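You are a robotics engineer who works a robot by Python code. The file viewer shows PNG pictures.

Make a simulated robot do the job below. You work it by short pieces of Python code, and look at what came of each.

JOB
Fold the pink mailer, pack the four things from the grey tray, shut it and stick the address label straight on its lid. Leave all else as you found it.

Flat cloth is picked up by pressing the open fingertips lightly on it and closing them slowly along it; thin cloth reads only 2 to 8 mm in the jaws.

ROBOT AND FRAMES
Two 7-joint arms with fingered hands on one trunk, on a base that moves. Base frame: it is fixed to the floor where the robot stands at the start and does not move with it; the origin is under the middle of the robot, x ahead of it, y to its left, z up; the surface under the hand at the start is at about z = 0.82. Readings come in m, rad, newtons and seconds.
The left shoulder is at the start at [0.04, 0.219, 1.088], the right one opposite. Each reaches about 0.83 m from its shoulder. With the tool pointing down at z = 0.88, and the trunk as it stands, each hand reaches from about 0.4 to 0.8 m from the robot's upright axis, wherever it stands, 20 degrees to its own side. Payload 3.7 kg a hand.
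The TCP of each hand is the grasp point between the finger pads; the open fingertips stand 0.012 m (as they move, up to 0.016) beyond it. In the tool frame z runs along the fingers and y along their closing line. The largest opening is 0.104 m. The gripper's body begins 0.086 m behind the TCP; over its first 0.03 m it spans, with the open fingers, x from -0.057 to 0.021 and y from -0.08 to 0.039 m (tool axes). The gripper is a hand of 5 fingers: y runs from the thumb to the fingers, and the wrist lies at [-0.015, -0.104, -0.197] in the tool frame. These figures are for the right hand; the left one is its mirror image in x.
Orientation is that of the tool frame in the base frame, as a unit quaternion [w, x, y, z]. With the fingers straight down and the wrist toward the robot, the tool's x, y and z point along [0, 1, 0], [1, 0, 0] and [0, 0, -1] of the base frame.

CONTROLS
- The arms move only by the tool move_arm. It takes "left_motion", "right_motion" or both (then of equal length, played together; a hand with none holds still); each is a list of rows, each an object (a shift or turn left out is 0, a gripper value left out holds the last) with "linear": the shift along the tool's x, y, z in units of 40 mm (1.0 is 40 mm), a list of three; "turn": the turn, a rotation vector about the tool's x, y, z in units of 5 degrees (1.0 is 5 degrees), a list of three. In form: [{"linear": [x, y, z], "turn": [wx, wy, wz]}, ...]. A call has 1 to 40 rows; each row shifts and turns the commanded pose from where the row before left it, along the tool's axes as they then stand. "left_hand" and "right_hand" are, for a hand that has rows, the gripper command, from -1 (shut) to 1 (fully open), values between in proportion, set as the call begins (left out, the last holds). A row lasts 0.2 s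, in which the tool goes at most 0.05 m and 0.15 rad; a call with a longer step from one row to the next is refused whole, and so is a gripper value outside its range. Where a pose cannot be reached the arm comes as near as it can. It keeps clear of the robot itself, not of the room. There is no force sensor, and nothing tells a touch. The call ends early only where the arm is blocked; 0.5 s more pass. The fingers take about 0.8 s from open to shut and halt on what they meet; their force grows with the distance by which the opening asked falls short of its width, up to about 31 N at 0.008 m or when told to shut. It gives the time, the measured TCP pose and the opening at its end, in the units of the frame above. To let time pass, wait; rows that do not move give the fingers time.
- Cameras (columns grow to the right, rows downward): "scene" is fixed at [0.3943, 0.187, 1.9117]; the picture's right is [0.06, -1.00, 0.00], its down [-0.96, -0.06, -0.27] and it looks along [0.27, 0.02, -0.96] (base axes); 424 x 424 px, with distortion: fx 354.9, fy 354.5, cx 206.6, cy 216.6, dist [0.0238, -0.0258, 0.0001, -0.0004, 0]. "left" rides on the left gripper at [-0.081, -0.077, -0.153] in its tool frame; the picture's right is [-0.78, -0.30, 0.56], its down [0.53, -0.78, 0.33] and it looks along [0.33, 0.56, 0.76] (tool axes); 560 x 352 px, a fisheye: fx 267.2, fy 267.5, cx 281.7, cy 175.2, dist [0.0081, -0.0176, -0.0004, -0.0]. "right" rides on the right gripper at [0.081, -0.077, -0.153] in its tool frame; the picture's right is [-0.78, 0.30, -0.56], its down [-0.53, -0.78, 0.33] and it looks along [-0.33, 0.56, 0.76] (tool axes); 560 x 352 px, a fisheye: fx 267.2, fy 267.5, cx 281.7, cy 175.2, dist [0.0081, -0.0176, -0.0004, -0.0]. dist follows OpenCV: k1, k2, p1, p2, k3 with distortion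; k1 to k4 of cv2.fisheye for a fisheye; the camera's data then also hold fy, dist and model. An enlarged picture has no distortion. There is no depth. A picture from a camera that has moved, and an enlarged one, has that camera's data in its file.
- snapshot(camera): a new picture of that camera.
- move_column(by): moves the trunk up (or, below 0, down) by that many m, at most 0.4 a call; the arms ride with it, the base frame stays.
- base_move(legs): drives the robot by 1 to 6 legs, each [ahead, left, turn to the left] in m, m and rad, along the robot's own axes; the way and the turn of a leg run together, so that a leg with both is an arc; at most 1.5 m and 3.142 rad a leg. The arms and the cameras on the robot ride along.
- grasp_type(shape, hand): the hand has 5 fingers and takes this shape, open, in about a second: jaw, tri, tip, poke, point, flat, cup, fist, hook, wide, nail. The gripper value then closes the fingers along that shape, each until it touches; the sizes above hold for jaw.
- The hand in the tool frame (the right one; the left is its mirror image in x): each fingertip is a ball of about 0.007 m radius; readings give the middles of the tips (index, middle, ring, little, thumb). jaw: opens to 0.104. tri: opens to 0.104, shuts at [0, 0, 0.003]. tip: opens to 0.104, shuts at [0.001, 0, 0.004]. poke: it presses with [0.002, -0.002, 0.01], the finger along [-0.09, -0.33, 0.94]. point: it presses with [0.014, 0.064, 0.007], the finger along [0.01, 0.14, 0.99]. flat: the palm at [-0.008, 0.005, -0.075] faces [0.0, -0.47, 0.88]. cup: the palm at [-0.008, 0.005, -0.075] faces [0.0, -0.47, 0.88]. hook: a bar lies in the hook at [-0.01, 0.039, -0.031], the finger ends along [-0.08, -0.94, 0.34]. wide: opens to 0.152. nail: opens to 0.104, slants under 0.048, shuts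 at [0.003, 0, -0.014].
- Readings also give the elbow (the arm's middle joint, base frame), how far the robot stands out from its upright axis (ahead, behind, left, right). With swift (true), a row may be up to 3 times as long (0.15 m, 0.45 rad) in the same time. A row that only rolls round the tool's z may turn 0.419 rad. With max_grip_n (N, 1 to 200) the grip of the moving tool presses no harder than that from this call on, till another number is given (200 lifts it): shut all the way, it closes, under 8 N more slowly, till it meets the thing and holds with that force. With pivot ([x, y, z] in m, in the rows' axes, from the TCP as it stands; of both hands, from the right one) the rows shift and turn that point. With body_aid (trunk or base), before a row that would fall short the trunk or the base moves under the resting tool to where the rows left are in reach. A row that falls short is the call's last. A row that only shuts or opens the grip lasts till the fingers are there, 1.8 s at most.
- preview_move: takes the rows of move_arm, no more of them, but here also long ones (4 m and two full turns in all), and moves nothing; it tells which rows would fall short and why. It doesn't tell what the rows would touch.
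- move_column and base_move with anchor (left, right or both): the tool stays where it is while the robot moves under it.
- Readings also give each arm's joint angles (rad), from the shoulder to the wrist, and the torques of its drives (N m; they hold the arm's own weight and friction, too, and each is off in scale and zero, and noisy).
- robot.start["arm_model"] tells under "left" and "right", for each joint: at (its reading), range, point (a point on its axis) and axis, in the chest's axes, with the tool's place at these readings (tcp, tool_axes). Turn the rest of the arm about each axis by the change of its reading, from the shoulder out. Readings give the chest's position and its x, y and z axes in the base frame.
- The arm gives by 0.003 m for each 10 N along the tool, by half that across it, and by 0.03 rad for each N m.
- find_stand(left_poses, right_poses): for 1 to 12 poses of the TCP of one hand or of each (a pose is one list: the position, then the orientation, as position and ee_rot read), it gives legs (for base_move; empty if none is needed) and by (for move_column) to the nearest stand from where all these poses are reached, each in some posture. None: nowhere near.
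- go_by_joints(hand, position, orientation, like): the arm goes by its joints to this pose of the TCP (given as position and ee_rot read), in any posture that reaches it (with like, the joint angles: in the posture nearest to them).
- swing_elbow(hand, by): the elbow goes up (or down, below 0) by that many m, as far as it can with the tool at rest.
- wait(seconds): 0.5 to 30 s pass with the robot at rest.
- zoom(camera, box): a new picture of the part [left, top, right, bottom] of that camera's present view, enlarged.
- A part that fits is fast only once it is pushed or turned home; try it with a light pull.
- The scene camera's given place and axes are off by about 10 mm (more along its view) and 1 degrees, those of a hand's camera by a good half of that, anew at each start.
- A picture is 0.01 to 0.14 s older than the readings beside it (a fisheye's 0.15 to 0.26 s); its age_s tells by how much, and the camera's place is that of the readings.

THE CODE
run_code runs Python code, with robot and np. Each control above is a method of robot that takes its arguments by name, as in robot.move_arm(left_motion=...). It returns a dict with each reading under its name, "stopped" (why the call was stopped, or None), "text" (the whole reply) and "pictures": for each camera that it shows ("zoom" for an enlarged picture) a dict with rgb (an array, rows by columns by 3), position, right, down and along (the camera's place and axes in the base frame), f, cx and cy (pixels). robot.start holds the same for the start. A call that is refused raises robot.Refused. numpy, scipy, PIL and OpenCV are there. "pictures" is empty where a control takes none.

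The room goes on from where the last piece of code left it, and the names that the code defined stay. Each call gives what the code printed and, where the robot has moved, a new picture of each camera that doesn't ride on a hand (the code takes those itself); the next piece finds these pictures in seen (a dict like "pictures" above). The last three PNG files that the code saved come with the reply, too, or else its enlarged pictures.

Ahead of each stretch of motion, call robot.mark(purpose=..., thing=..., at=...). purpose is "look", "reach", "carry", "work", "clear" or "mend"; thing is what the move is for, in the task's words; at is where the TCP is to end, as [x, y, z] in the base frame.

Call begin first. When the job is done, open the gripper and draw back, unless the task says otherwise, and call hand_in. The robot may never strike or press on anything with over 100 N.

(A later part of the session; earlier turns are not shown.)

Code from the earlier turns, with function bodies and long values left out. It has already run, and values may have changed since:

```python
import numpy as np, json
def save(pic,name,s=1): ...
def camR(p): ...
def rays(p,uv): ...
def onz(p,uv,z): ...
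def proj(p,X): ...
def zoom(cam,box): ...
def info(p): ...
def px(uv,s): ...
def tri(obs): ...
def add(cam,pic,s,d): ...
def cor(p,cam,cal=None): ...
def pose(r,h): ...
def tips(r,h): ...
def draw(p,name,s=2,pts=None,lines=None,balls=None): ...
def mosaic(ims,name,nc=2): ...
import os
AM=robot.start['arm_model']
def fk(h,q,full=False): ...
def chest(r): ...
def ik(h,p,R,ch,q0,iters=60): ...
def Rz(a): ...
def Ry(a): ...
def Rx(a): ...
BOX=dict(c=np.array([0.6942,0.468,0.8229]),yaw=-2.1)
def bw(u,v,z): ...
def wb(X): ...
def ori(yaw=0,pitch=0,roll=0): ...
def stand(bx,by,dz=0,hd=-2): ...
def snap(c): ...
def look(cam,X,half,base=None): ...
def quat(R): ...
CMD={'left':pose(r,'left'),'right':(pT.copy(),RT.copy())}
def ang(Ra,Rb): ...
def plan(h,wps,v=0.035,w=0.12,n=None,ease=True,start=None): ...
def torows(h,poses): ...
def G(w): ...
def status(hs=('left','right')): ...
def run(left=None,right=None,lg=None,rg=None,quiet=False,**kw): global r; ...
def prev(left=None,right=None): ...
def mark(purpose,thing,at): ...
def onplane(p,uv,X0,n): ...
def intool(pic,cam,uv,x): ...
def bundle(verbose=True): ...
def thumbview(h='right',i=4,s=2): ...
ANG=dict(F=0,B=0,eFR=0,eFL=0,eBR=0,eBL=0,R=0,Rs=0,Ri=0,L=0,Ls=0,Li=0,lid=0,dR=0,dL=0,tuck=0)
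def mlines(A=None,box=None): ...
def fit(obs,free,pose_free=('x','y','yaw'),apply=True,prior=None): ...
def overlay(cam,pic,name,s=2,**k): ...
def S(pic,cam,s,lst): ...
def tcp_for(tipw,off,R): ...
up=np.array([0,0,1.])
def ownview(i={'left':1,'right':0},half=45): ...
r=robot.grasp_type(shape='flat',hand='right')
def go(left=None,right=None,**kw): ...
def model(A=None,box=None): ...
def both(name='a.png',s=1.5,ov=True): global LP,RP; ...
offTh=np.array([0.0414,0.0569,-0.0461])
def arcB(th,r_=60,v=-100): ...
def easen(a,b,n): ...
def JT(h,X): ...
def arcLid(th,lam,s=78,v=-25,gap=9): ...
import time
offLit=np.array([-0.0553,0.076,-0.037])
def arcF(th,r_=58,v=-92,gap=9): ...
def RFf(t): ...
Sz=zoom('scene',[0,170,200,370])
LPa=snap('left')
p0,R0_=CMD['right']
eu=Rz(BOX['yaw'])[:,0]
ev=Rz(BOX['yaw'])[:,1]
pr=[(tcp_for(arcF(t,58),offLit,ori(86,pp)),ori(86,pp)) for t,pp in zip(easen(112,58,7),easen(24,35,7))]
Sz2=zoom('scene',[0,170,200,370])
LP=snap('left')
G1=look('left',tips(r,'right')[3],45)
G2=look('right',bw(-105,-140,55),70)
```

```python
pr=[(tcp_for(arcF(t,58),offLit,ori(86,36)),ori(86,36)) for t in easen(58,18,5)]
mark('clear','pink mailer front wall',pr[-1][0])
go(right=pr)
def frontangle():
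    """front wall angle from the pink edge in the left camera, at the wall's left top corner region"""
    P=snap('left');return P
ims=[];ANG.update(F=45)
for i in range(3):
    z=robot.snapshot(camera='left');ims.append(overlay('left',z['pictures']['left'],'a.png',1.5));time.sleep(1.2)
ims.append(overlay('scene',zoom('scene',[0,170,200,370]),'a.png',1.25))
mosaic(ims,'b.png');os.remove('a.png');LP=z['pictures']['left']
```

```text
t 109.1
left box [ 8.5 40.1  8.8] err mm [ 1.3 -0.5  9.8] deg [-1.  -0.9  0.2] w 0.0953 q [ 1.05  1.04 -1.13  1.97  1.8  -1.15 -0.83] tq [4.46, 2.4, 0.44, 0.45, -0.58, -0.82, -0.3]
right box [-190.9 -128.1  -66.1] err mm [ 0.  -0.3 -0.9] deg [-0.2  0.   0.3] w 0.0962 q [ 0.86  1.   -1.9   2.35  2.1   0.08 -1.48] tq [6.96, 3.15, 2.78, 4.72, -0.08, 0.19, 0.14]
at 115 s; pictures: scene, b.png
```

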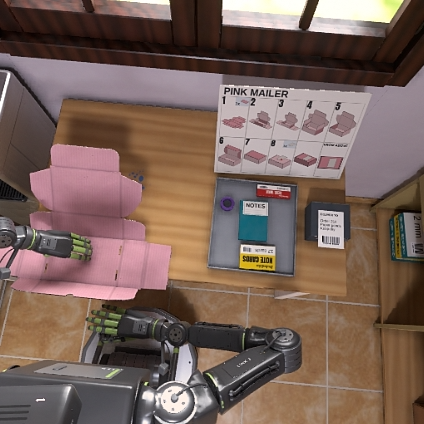

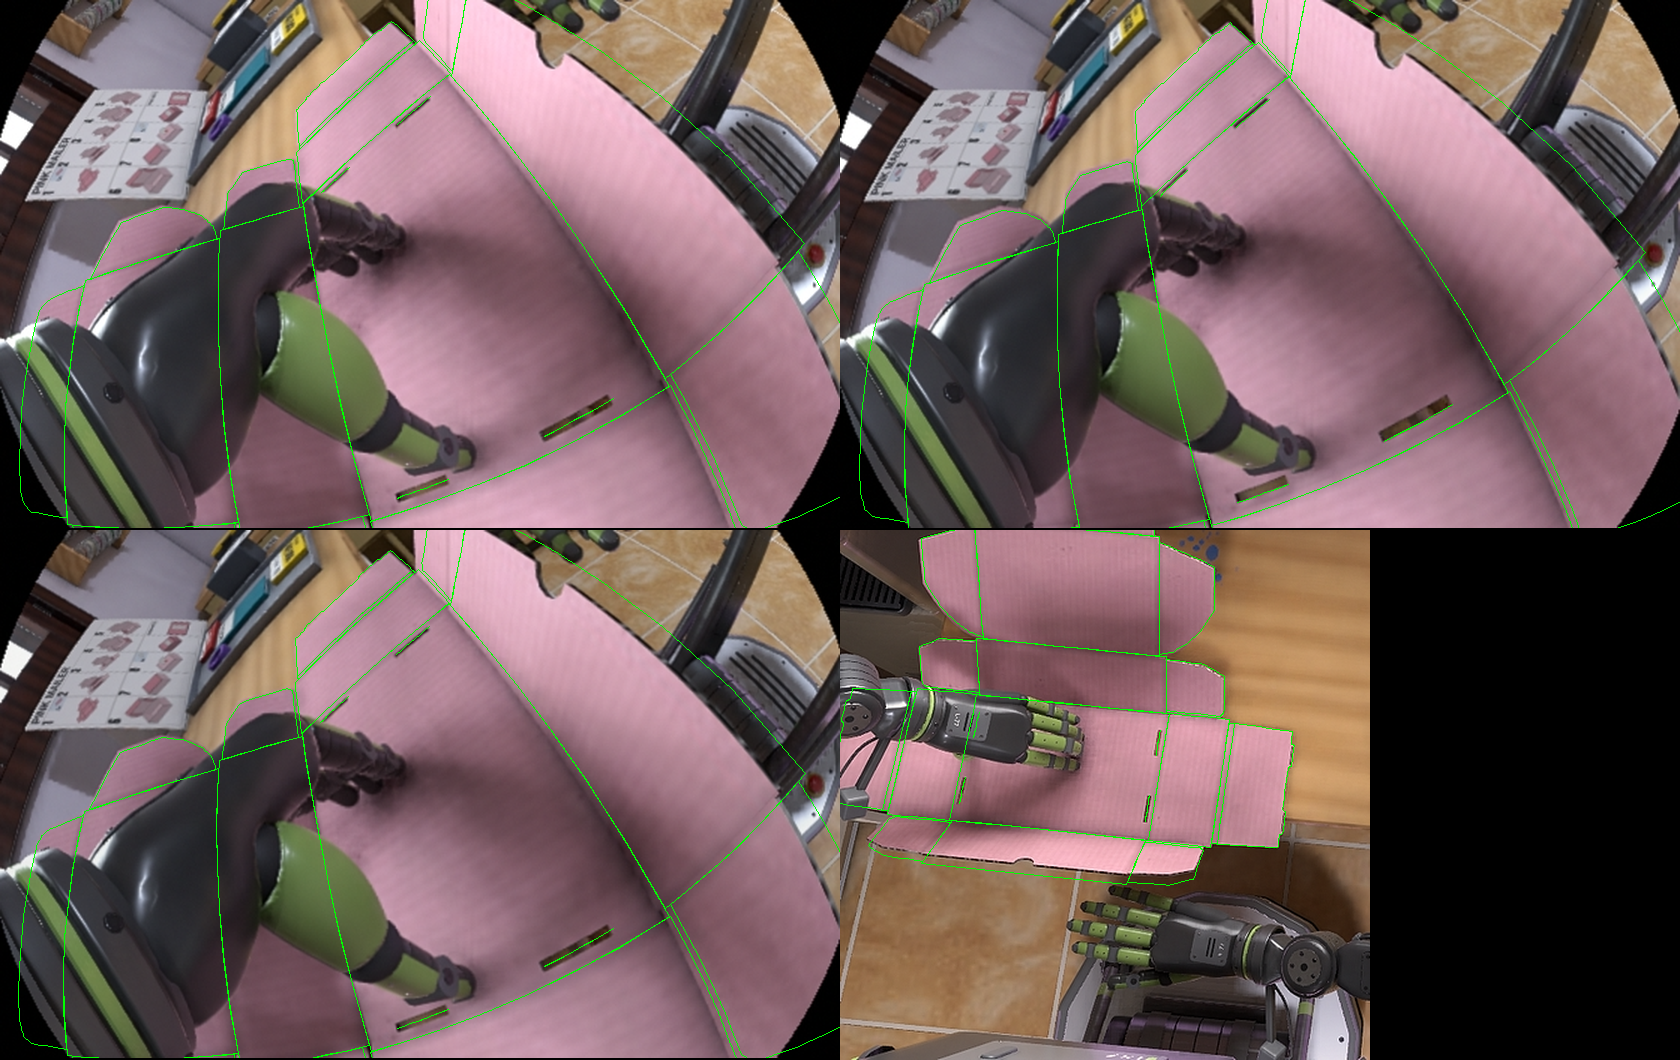

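```python
def RFf(t): return ori(86,np.interp(t,[20,60,100,140],[36,34,25,20]))
ts=easen(18,150,15)
pr=[(tcp_for(arcF(t,57,v=np.interp(t,[18,50],[-92,-55])),offLit,RFf(t)),RFf(t)) for t in ts]
pl=plan('left',[(CMD['left'][0]-up*0.003,CMD['left'][1])],n=2)
mark('work','pink mailer front wall',pr[-1][0])
go(left=pl,right=pr)
print(np.round(wb(tips(r,'right')),1)[3])
ANG.update(F=140);Sz=zoom('scene',[0,170,200,370]);overlay('scene',Sz,'a.png',2.5);LPa=snap('left');overlay('left',LPa,'c.png',2);
```

```text
t 118.3
left box [ 8.2 39.8  8.7] err mm [ 1.1 -0.9 12.7] deg [-0.6 -1.2  0.2] w 0.0952 q [ 1.04  1.04 -1.13  1.97  1.79 -1.15 -0.83] tq [1.86, 2.12, -1.07, 0.69, -0.65, -0.81, -0.29]
right box [ -93.1 -109.7  -22.1] err mm [-3.7  0.1  2.4] deg [ 0.1 -1.2  0.8] w 0.0962 q [ 1.76  0.59 -2.37  2.28  2.61  0.21 -1.29] tq [11.9, 1.1, 3.93, -1.69, 0.24, 1.25, 0.48]
[-36.4 -53.8  43.2]
at 119 s; pictures: scene, a.png, c.png
```

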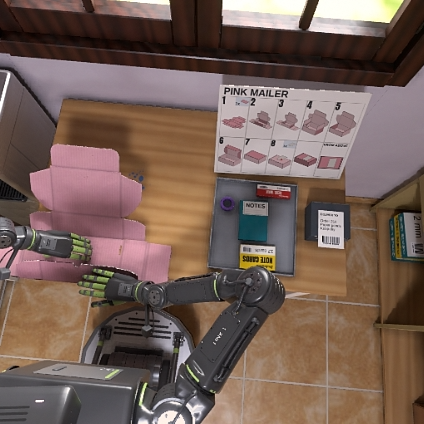

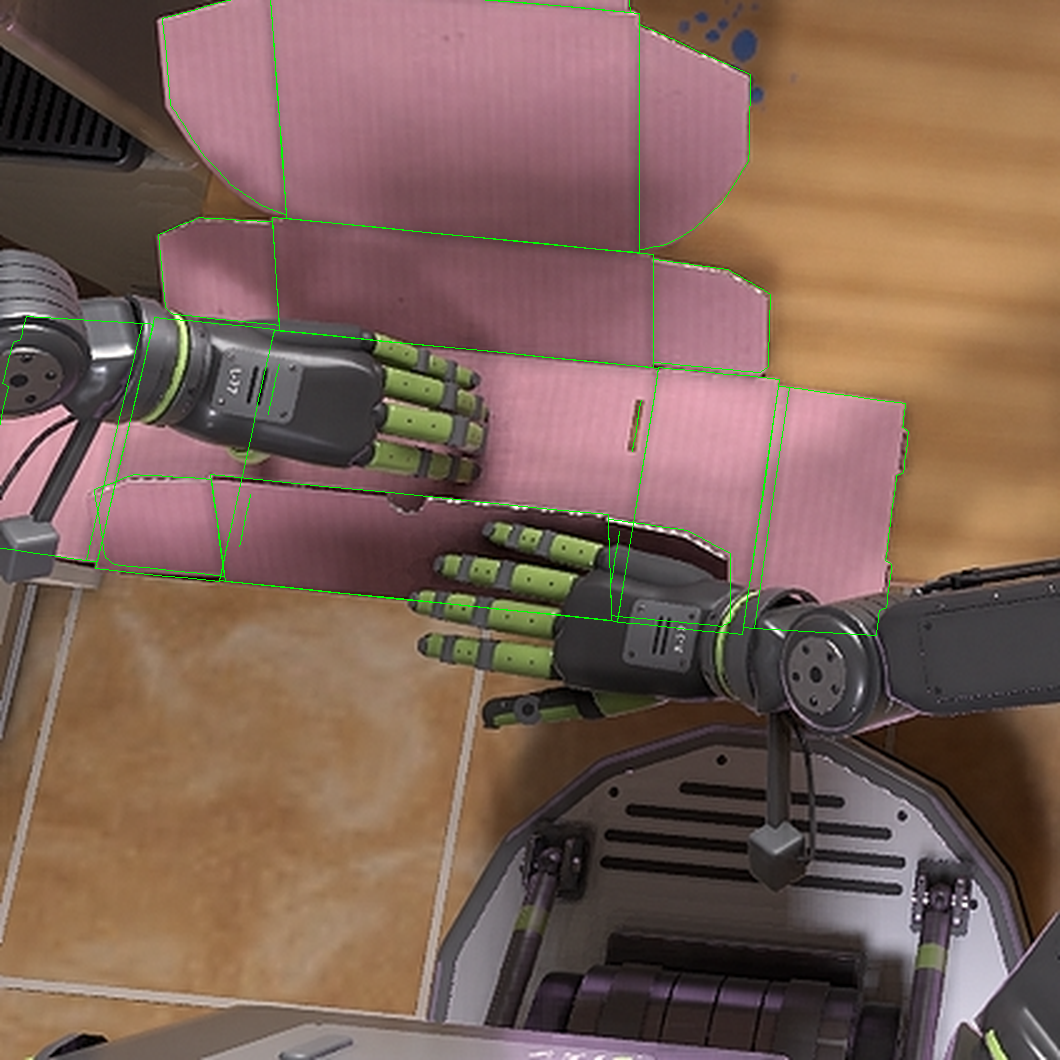

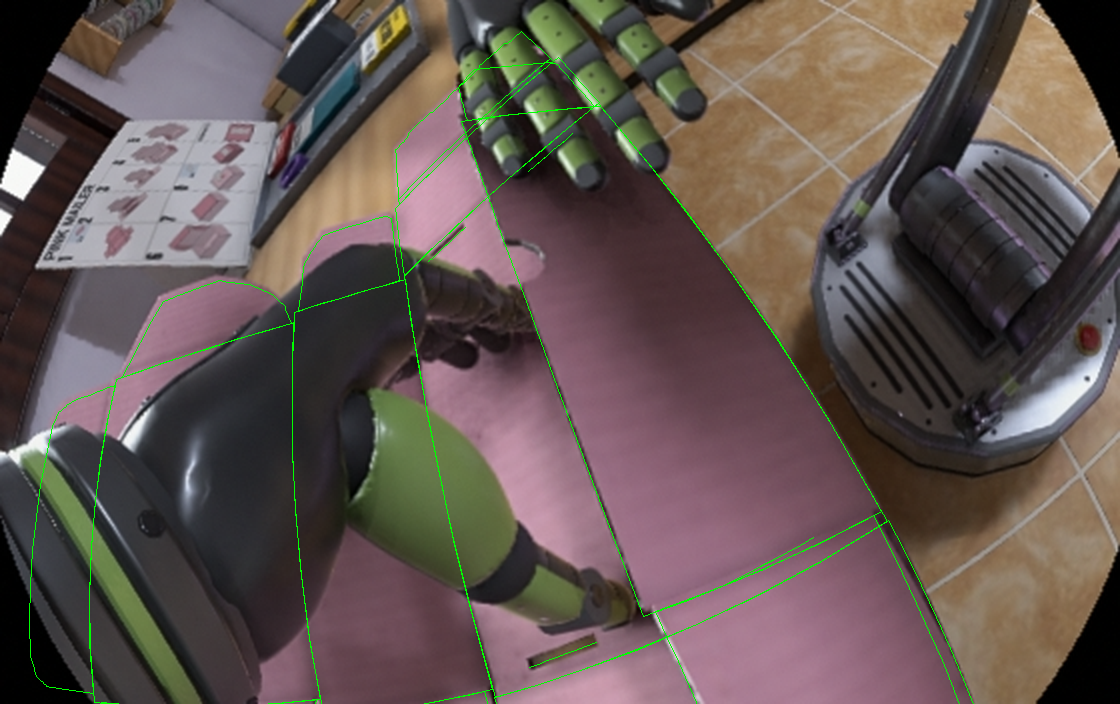

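```python
pr=[(tcp_for(arcF(t,55,v=-55),offLit,RFf(t)),RFf(t)) for t in (155,159,161)]
go(right=pr)
ANG.update(F=150);LPa=snap('left');overlay('left',LPa,'c.png',1.5)
pr=[(tcp_for(arcF(t,57,v=np.interp(t,[45,90],[-75,-55]),gap=11),offLit,RFf(t)),RFf(t)) for t in easen(161,45,11)]
mark('clear','pink mailer front wall',pr[-1][0])
go(right=pr)
ANG.update(F=80);Sz2=zoom('scene',[0,170,200,370]);overlay('scene',Sz2,'b.png',2.5);LP=snap('left');overlay('left',LP,'a.png',2);
```

```text
t 122.6
left box [ 8.2 40.2  8.6] err mm [ 1.  -0.5 12.6] deg [-0.6 -1.3  0.3] w 0.0947 q [ 1.05  1.04 -1.13  1.96  1.79 -1.15 -0.83] tq [3.06, 1.55, -0.91, 0.79, -0.46, -0.98, -0.17]
right box [ -90.1 -109.9  -27.4] err mm [-4.9 -0.1  6.9] deg [ 1.  -2.5  1.1] w 0.0962 q [ 1.72  0.61 -2.35  2.26  2.57  0.21 -1.31] tq [9.42, 1.85, 1.55, -3.3, 0.88, 1.01, 0.84]
t 125.7
left box [ 8.4 39.9  8.5] err mm [ 1.3 -0.7 12.5] deg [-0.6 -1.   0. ] w 0.0943 q [ 1.05  1.04 -1.13  1.97  1.79 -1.15 -0.83] tq [2.9, 1.67, -0.89, 0.54, -0.81, -0.76, -0.17]
right box [-184.2 -113.7  -41.6] err mm [-3.1 -1.3 -0.4] deg [ 0.1 -0.1  0.2] w 0.0962 q [ 1.27  0.84 -2.26  2.4   2.08  0.31 -1.28] tq [8.78, 1.08, 3.35, 4.14, -0.3, 0.35, 0.18]
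at 127 s; pictures: scene, c.png, b.png, a.png
```

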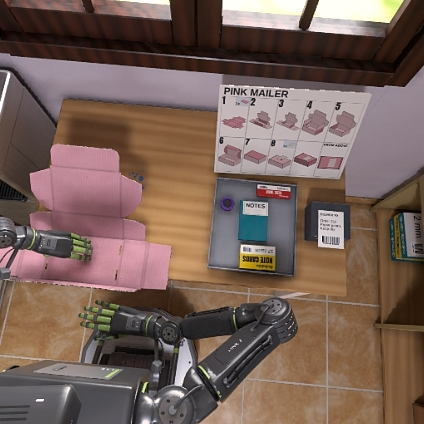

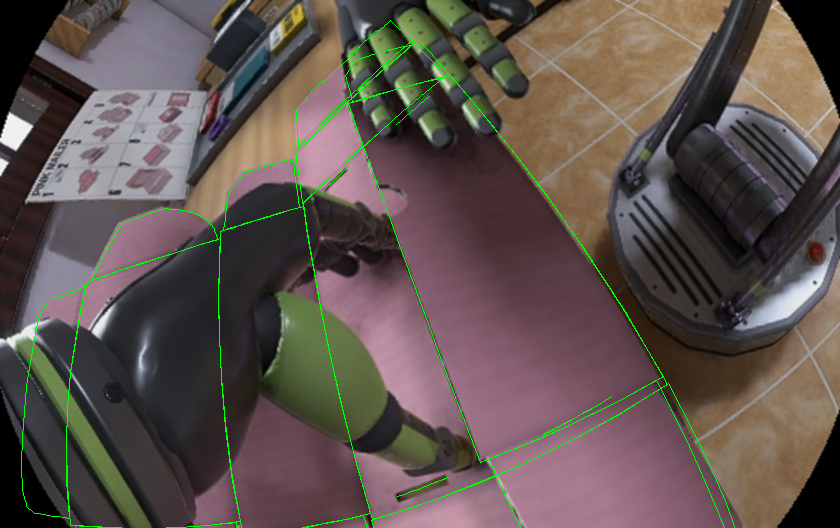

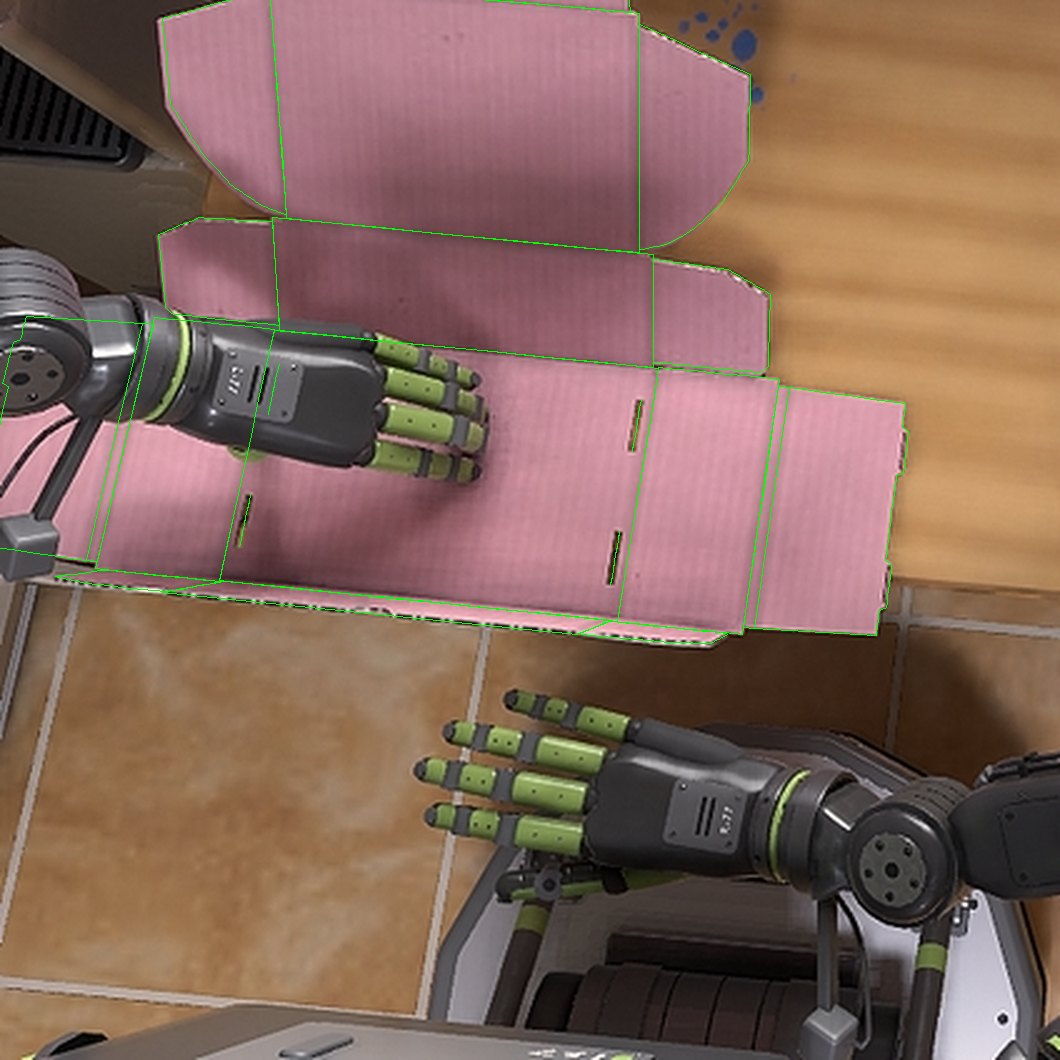

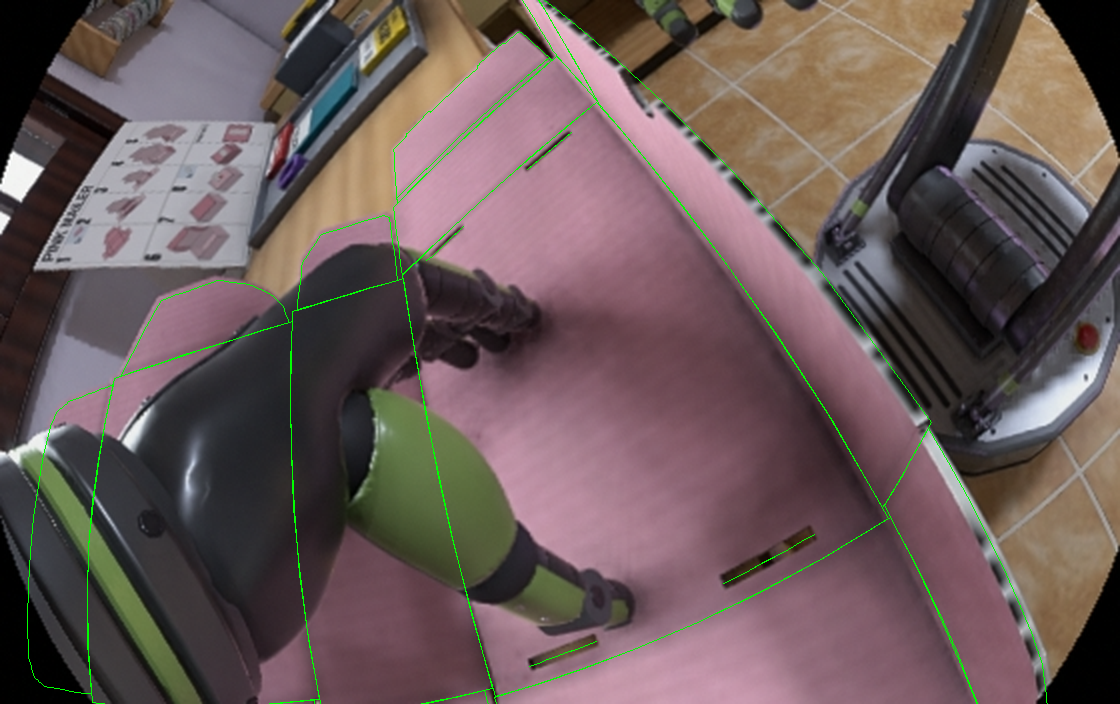

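```python
import inspect
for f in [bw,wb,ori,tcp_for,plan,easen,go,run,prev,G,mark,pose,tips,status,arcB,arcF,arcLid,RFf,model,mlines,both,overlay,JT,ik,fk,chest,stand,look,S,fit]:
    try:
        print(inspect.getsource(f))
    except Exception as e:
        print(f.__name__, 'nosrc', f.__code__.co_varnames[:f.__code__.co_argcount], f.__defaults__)
print(BOX,ANG)
both(2)
z=zoom('scene',[0,130,220,350])
```

```text
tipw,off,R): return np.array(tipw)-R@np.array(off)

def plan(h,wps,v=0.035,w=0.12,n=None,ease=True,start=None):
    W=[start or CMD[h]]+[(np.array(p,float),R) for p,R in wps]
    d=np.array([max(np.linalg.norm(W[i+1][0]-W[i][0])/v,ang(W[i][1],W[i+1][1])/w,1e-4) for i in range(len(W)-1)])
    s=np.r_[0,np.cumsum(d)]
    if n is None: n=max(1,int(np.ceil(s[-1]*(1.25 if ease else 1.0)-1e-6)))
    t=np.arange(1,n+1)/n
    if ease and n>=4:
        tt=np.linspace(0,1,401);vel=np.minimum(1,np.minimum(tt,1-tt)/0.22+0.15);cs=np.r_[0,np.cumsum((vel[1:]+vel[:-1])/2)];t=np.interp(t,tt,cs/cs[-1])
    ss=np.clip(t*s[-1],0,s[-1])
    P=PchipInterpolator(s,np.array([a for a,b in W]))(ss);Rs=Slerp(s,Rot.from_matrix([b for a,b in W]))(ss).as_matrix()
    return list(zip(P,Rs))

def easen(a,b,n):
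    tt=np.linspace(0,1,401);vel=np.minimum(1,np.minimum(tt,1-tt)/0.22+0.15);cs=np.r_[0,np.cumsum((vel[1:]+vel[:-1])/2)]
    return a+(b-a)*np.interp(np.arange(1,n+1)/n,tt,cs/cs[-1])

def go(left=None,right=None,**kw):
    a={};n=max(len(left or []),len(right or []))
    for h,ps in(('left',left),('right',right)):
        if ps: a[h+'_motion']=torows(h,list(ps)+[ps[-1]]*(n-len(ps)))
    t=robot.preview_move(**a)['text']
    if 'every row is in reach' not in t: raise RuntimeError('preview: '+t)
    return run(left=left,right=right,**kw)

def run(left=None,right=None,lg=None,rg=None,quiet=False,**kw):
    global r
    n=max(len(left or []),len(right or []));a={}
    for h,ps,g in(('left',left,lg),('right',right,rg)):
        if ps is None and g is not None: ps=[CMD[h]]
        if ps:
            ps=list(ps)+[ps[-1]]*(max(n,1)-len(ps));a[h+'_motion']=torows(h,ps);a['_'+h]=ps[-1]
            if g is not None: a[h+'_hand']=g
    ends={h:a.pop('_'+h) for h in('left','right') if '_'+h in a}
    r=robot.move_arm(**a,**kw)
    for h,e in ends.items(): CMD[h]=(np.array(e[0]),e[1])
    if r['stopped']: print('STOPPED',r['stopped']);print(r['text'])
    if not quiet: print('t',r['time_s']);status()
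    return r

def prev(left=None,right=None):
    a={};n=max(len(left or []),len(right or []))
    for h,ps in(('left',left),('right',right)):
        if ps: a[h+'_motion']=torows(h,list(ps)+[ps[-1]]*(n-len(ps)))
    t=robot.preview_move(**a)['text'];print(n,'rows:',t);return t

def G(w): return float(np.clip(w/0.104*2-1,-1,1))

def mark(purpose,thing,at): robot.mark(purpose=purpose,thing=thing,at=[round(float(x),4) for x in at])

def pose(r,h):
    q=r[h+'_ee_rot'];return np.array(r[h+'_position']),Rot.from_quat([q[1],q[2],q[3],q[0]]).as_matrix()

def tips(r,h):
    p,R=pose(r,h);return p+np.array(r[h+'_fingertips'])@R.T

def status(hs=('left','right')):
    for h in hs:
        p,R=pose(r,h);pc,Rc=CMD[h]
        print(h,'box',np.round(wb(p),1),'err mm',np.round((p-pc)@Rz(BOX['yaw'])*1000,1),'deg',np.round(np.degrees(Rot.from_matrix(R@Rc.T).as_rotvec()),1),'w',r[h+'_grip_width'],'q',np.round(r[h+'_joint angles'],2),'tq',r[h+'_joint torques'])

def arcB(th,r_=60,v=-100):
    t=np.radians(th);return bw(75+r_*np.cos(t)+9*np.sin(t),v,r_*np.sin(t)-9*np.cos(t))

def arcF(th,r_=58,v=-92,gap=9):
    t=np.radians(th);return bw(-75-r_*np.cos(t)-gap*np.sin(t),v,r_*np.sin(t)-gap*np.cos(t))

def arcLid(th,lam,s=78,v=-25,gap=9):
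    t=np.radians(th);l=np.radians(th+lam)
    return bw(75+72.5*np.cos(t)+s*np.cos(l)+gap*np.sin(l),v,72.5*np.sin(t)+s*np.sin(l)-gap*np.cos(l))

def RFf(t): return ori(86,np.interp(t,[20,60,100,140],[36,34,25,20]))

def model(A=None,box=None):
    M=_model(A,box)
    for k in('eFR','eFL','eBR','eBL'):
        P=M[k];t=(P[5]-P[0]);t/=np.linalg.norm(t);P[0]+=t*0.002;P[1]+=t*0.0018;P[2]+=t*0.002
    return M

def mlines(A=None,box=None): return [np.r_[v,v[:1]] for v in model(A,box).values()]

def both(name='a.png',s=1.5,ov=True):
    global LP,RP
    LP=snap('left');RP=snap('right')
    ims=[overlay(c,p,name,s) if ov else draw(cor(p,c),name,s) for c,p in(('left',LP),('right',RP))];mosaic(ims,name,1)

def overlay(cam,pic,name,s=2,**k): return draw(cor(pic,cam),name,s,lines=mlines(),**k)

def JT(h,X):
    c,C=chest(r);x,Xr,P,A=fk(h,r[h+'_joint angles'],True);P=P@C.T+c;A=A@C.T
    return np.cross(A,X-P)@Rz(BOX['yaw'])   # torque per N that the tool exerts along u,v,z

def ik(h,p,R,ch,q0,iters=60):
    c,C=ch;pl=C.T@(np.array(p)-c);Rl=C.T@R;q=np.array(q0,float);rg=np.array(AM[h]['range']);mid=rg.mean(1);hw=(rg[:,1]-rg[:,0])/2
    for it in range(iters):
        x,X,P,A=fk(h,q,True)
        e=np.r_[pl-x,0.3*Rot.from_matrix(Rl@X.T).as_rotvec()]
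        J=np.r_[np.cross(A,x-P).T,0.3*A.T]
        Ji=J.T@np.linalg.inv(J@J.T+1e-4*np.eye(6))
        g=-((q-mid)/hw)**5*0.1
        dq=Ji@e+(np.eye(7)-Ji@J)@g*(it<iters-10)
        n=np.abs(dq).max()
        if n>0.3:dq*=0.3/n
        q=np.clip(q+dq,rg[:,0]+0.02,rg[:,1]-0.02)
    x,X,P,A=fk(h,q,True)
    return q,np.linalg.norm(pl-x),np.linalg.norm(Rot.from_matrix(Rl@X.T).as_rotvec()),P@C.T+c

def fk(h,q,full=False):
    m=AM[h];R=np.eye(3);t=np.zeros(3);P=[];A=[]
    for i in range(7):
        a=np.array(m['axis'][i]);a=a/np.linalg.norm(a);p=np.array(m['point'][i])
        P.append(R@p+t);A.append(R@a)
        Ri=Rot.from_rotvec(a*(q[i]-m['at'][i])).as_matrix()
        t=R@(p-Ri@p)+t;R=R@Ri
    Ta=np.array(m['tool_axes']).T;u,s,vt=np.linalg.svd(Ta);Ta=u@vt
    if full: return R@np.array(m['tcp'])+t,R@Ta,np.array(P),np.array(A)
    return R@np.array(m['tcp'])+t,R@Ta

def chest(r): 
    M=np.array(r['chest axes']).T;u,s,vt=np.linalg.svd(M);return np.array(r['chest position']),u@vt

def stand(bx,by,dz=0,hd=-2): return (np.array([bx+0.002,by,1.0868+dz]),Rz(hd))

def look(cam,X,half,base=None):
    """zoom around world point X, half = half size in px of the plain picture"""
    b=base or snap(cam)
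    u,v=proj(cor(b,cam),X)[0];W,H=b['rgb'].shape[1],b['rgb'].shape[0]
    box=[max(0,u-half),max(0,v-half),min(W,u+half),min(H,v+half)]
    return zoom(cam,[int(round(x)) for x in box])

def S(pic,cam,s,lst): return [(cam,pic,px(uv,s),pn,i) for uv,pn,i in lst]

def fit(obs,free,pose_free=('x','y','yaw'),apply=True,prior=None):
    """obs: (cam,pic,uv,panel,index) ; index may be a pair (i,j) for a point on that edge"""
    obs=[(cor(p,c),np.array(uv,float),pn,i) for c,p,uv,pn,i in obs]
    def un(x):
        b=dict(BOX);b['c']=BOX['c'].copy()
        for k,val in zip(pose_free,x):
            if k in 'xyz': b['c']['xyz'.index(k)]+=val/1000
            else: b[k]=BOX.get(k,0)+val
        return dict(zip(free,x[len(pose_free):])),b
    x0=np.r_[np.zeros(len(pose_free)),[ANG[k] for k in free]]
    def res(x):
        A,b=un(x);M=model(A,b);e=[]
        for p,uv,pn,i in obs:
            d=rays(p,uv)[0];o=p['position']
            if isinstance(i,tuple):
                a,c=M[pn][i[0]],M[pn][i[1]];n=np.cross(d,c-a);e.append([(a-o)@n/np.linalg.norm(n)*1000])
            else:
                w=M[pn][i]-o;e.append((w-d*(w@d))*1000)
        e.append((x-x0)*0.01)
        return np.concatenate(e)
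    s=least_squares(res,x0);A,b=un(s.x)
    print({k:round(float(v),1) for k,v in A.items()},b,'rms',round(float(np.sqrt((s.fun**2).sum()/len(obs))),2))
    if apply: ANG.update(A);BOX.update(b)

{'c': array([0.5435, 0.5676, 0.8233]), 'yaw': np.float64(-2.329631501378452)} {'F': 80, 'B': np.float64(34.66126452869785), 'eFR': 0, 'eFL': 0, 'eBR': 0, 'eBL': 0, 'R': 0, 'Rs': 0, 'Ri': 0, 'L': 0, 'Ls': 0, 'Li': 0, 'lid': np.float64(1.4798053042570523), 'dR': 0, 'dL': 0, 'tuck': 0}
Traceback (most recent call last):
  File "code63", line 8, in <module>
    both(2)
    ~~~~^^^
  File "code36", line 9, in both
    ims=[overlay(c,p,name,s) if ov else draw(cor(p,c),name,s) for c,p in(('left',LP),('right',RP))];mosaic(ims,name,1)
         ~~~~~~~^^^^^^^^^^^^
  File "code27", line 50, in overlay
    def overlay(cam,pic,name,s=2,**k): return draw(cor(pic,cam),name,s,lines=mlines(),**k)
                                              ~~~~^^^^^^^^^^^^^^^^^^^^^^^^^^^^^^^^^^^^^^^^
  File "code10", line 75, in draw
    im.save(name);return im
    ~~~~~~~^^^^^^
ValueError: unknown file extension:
at 129 s; pictures: none, as the robot has not moved
```

```python
both('a.png',2)
Z=zoom('scene',[0,130,220,350]);overlay('scene',Z,'b.png',1)
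SP=snap('scene');draw(SP,'c.png',2)
status()
print(np.round(wb(tips(r,'left')),1));print(np.round(wb(tips(r,'right')),1))
```

```text
left box [ 8.4 39.9  8.5] err mm [ 1.3 -0.7 12.5] deg [-0.6 -1.   0. ] w 0.0943 q [ 1.05  1.04 -1.13  1.97  1.79 -1.15 -0.83] tq [2.9, 1.67, -0.89, 0.54, -0.81, -0.76, -0.17]
right box [-184.2 -113.7  -41.6] err mm [-3.1 -1.3 -0.4] deg [ 0.1 -0.1  0.2] w 0.0962 q [ 1.27  0.84 -2.26  2.4   2.08  0.31 -1.28] tq [8.78, 1.08, 3.35, 4.14, -0.3, 0.35, 0.18]
[[ -0.1 -18.4   7.5]
 [ 18.3 -19.2   6.8]
 [ 34.6 -20.5  10.2]
 [ 49.5 -17.6  29.9]
 [  9.9  99.5   5.7]]
[[-191.1  -48.2   33.9]
 [-168.   -38.4   35.5]
 [-147.   -49.4   33.7]
 [-126.8  -75.7   26.7]
 [-224.3  -91.7   29. ]]
at 133 s; pictures: a.png, b.png, c.png
```

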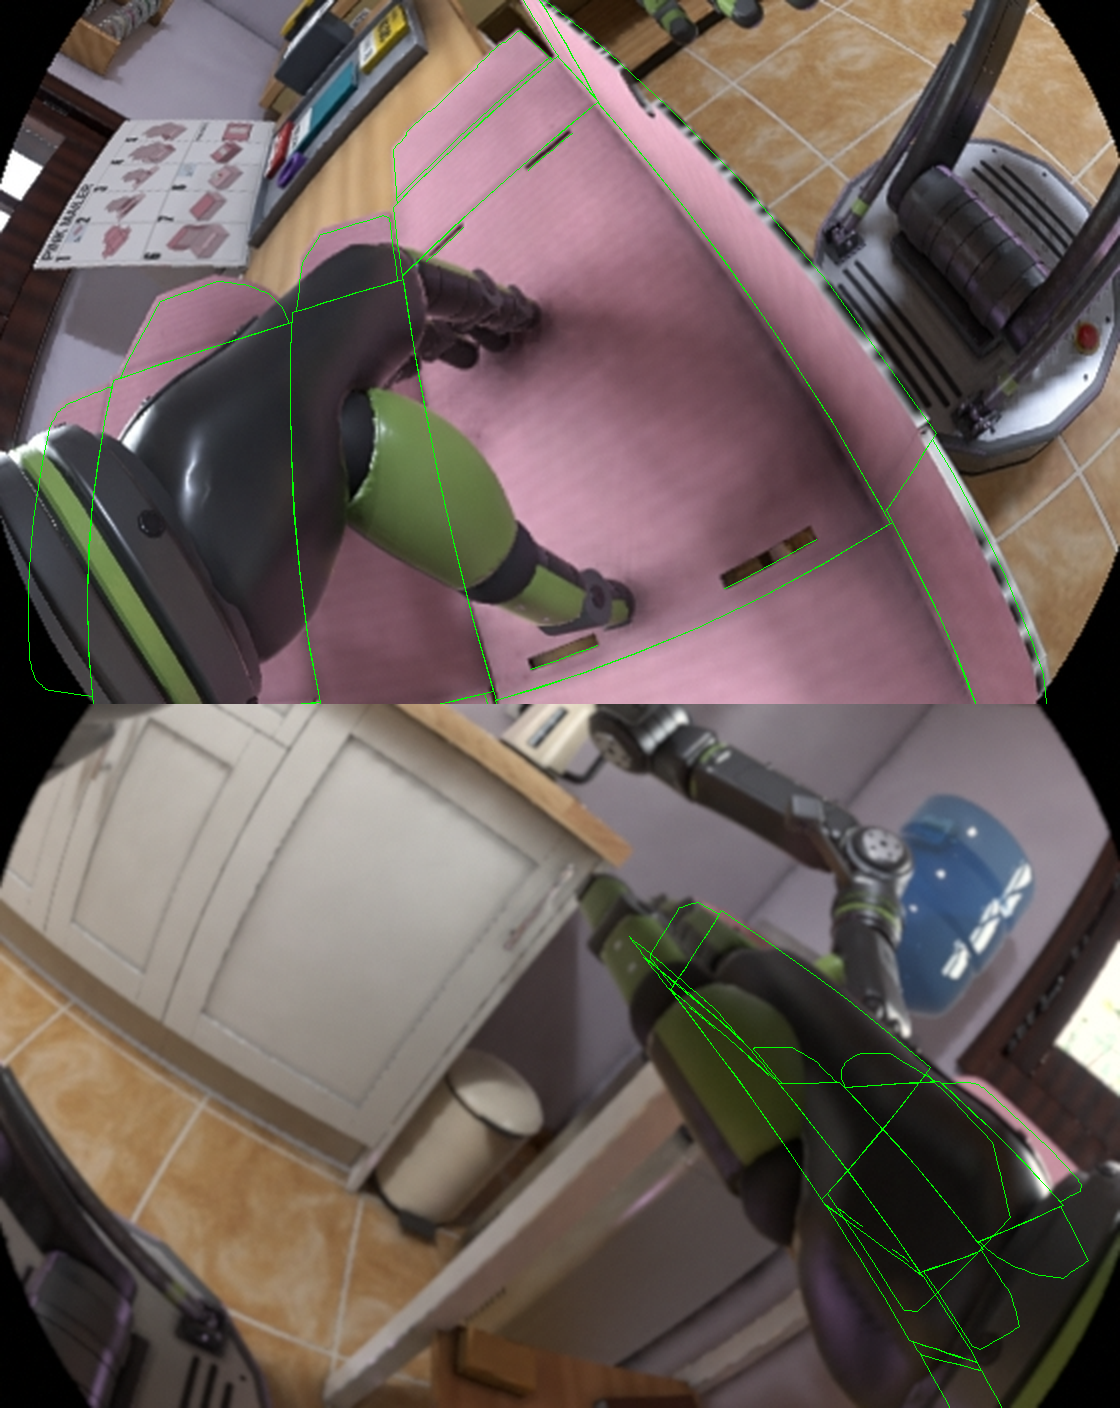

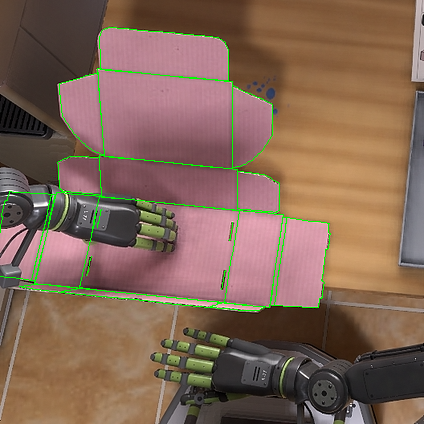

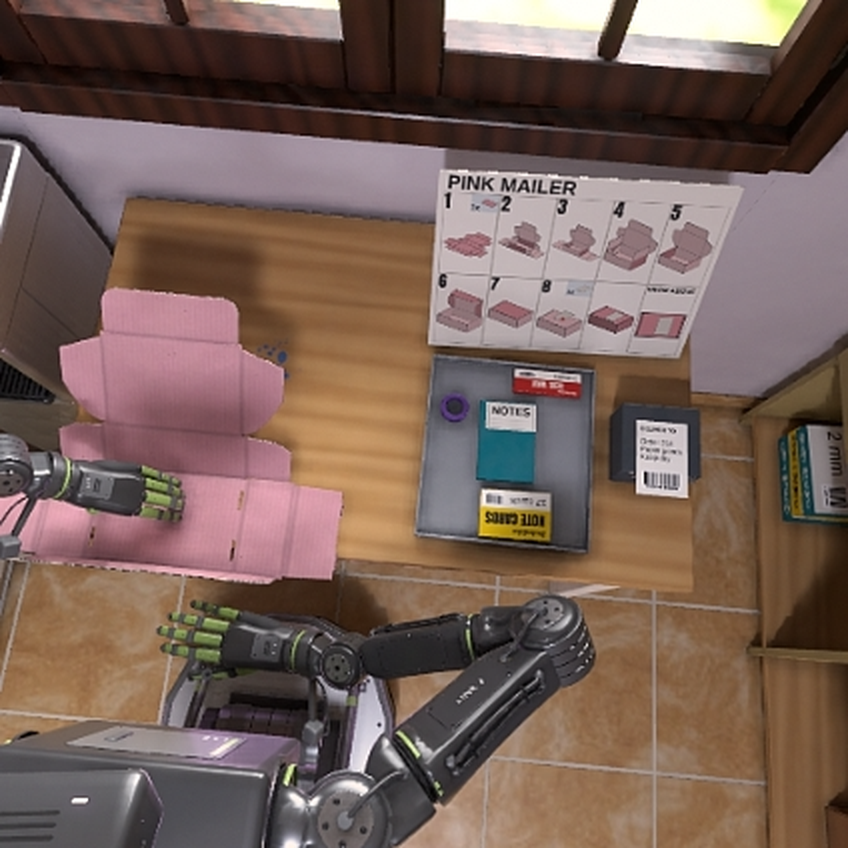

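```python
z1=zoom('scene',[212,90,292,170]);z2=zoom('scene',[285,95,365,175])
draw(z1,'a.png',2);draw(z2,'b.png',2)
```

```text
at 135 s; pictures: a.png, b.png
```

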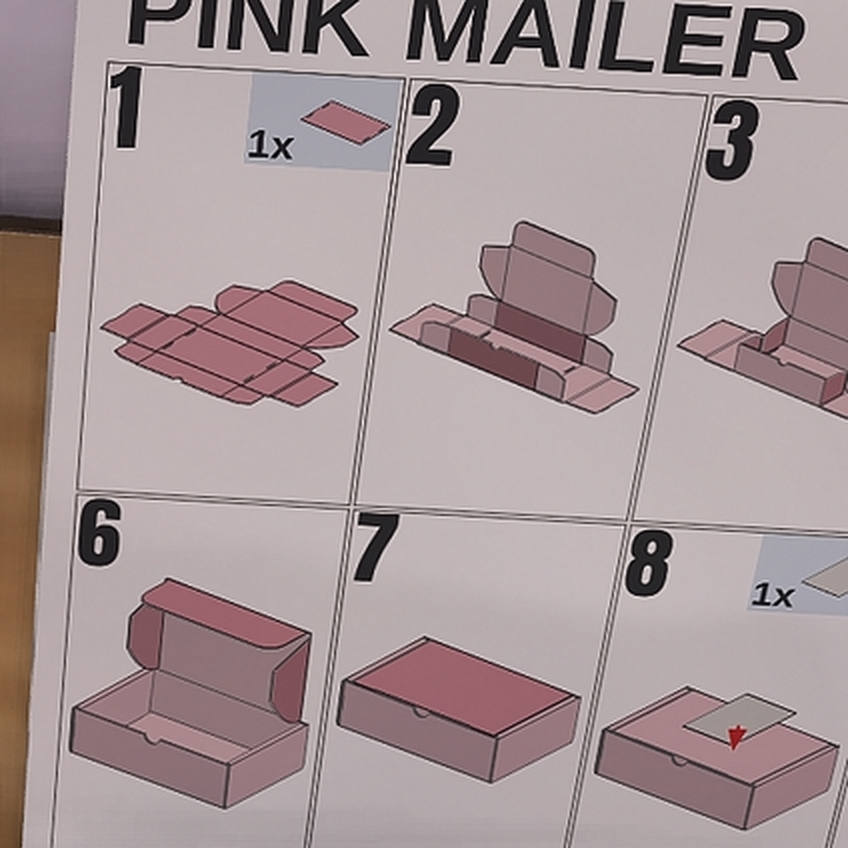

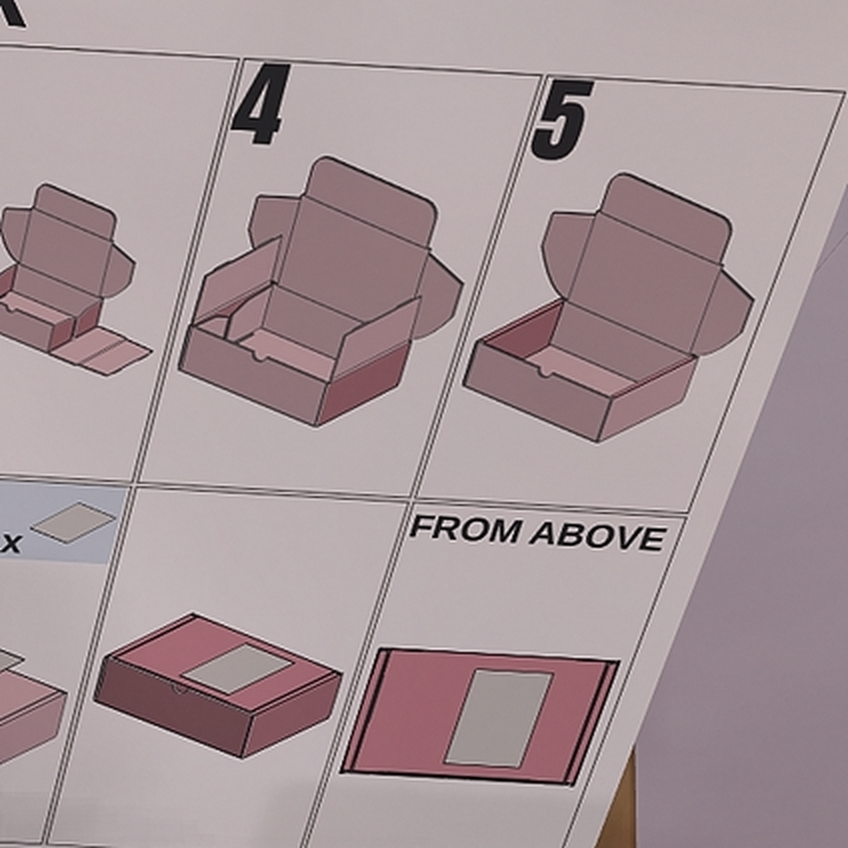

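```python
print(np.round(AM['left']['range'],2).tolist());print(np.round(AM['right']['range'],2).tolist())
mir=lambda o:np.array(o)*[-1,1,1]
offMid=np.array([-0.0113,0.1066,-0.0197]);offIdx=np.array([0.0115,0.0954,-0.0234]);offRing=np.array([-0.033,0.0977,-0.0237])
FLAT=np.array([offIdx,offMid,offRing,offLit,offTh])
ch=chest(r)
def tryik(h,p,R,q0=None,ch_=None):
    q,e,a,P=ik(h,p,R,ch_ or chest(r),r[h+'_joint angles'] if q0 is None else q0)
    return q,'q %s e %.1f a %.1f elbow %s wrist %s'%(np.round(q,2),e*1000,np.degrees(a),np.round(P[3],2),np.round(P[5],2))
for yaw in(-90,-78,-70):
    R=ori(yaw,17);p=tcp_for(bw(0,80,7),mir(offMid),R)
    print(yaw,tryik('left',p,R)[1]);print(np.round(wb(p+(FLAT*[-1,1,1])@R.T)).tolist())
q=None
for th in[(-60,-150,110),(60,-250,90),(140,-250,25),(145,-150,13),(145,-60,13)]:
    R=ori(88,24);p=tcp_for(bw(*th),offTh,R);q,s=tryik('right',p,R,q);print(th,s)
for t in(60,90,120,160):
    R=ori(88,24);p=tcp_for(arcB(t,62,-60),offTh,R);q,s=tryik('right',p,R,q);print(t,s)
```

```text
[[-1.15, 2.97], [-0.4, 2.57], [-2.57, 2.57], [0.03, 2.51], [-2.86, 2.86], [-2.01, 2.01], [-3.0, 3.0]]
[[-1.15, 2.97], [-0.4, 2.57], [-2.57, 2.57], [0.03, 2.51], [-2.86, 2.86], [-2.01, 2.01], [-3.0, 3.0]]
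-90 q [ 0.51  1.26 -0.75  1.62  2.26 -1.25 -1.58] e 0.0 a 0.0 elbow [0.28 0.97 1.  ] wrist [0.56 0.9  0.94]
[[-23.0, 92.0, 7.0], [-0.0, 80.0, 7.0], [22.0, 90.0, 8.0], [44.0, 114.0, 15.0], [-53.0, 135.0, 18.0]]
-78 q [ 0.43  1.46 -0.85  1.82  2.41 -0.91 -1.58] e 0.0 a 0.0 elbow [0.25 0.98 1.05] wrist [0.51 0.9  0.94]
[[-25.0, 87.0, 7.0], [-0.0, 80.0, 7.0], [19.0, 94.0, 8.0], [36.0, 123.0, 15.0], [-63.0, 123.0, 18.0]]
-70 q [ 0.55  1.57 -1.07  1.94  2.51 -0.69 -1.59] e 0.0 a 0.0 elbow [0.23 0.99 1.08] wrist [0.47 0.89 0.94]
[[-25.0, 83.0, 7.0], [-0.0, 80.0, 7.0], [17.0, 97.0, 8.0], [30.0, 127.0, 15.0], [-68.0, 114.0, 18.0]]
(-60, -150, 110) q [ 1.17  1.02 -1.39  2.1   2.02 -0.65 -0.84] e 0.0 a 0.0 elbow [ 0.35 -0.03  1.02] wrist [0.52 0.21 1.01]
(60, -250, 90) q [ 0.89  0.86 -0.87  1.51  2.1  -1.19 -1.2 ] e 0.0 a 0.0 elbow [ 0.36 -0.    0.96] wrist [0.63 0.1  0.99]
(140, -250, 25) q [ 0.93  0.52 -0.72  0.92  1.9  -1.4  -1.47] e 0.0 a 0.0 elbow [0.42 0.08 0.93] wrist [0.71 0.1  0.92]
(145, -150, 13) q [ 0.91  0.33 -0.71  0.94  1.76 -1.29 -1.37] e 0.0 a 0.0 elbow [0.44 0.13 0.91] wrist [0.72 0.2  0.91]
(145, -60, 13) q [ 0.93  0.16 -0.75  0.89  1.67 -1.18 -1.29] e 0.0 a 0.0 elbow [0.45 0.19 0.91] wrist [0.73 0.29 0.91]
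60 q [ 0.89  0.27 -0.77  1.19  1.64 -1.16 -1.08] e 0.0 a 0.0 elbow [0.44 0.15 0.91] wrist [0.7  0.29 0.94]
90 q [ 0.85  0.34 -0.79  1.38  1.62 -1.13 -0.95] e 0.0 a 0.0 elbow [0.43 0.13 0.9 ] wrist [0.67 0.29 0.96]
120 q [ 0.79  0.4  -0.81  1.54  1.59 -1.08 -0.87] e 0.0 a 0.0 elbow [0.41 0.12 0.89] wrist [0.63 0.29 0.95]
160 q [ 0.69  0.44 -0.83  1.64  1.54 -1.02 -0.86] e 0.0 a 0.0 elbow [0.38 0.1  0.87] wrist [0.6  0.29 0.93]
at 135 s; pictures: none, as the robot has not moved
```

```python
RL=ori(-79,17);pL=tcp_for(bw(0,80,7),mir(offMid),RL);print(wb(pL))
RB=ori(89,24)
def Rth(u,v,z,R=RB): return (tcp_for(bw(u,v,z),offTh,R),R)
rp=plan('right',[Rth(-215,-215,55,ori(86,30)),Rth(-140,-268,62,ori(86,28)),Rth(60,-268,55),Rth(140,-262,30),Rth(150,-235,18)],v=0.042)
n=len(rp)
lp=plan('left',[(CMD['left'][0]+up*0.035,CMD['left'][1]),(pL+up*0.088,RL)],v=0.028)
print(n,len(lp))
mark('reach','back wall of the pink mailer',rp[-1][0])
go(left=lp,right=rp)
r=robot.grasp_type(shape='flat',hand='left')
print(np.round(wb(tips(r,'left')),1).tolist());print(np.round(wb(tips(r,'right')),1).tolist());print(r['right_elbow'] if 'right_elbow' in r else [k for k in r])
TQ0=np.array(r['left_joint torques'])
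both('a.png',1.5);Z=zoom('scene',[0,130,220,350]);overlay('scene',Z,'b.png',2)
```

```text
[-29.4448 172.2591 -43.006 ]
17 8
t 140.2
left box [-30.5 173.4  42.9] err mm [-1.   1.1 -2.1] deg [-0.3 -0.2  0.2] w 0.0992 q [ 0.76  1.58 -0.98  1.92  2.46 -1.02 -1.43] tq [6.49, 5.6, 4.27, 0.53, 0.75, 0.19, -0.09]
right box [ 189.9 -267.8  -47.3] err mm [-0.9  1.1 -0. ] deg [-0.1 -0.2  0. ] w 0.0962 q [ 1.13  0.57 -1.26  0.85  2.35 -1.23 -1.62] tq [16.27, 2.86, 5.19, 1.72, 0.97, 0.01, 0.22]
[[-26.0, 89.2, 90.1], [-2.1, 82.7, 91.8], [16.8, 98.4, 88.8], [34.1, 124.0, 97.6], [-70.7, 128.8, 100.1]]
[[180.0, -190.1, 14.5], [202.6, -179.1, 14.0], [224.1, -189.2, 14.1], [245.8, -216.0, 13.0], [149.0, -235.3, 18.3]]
[0.4433, 0.0699, 0.9752]
at 142 s; pictures: scene, a.png, b.png
```

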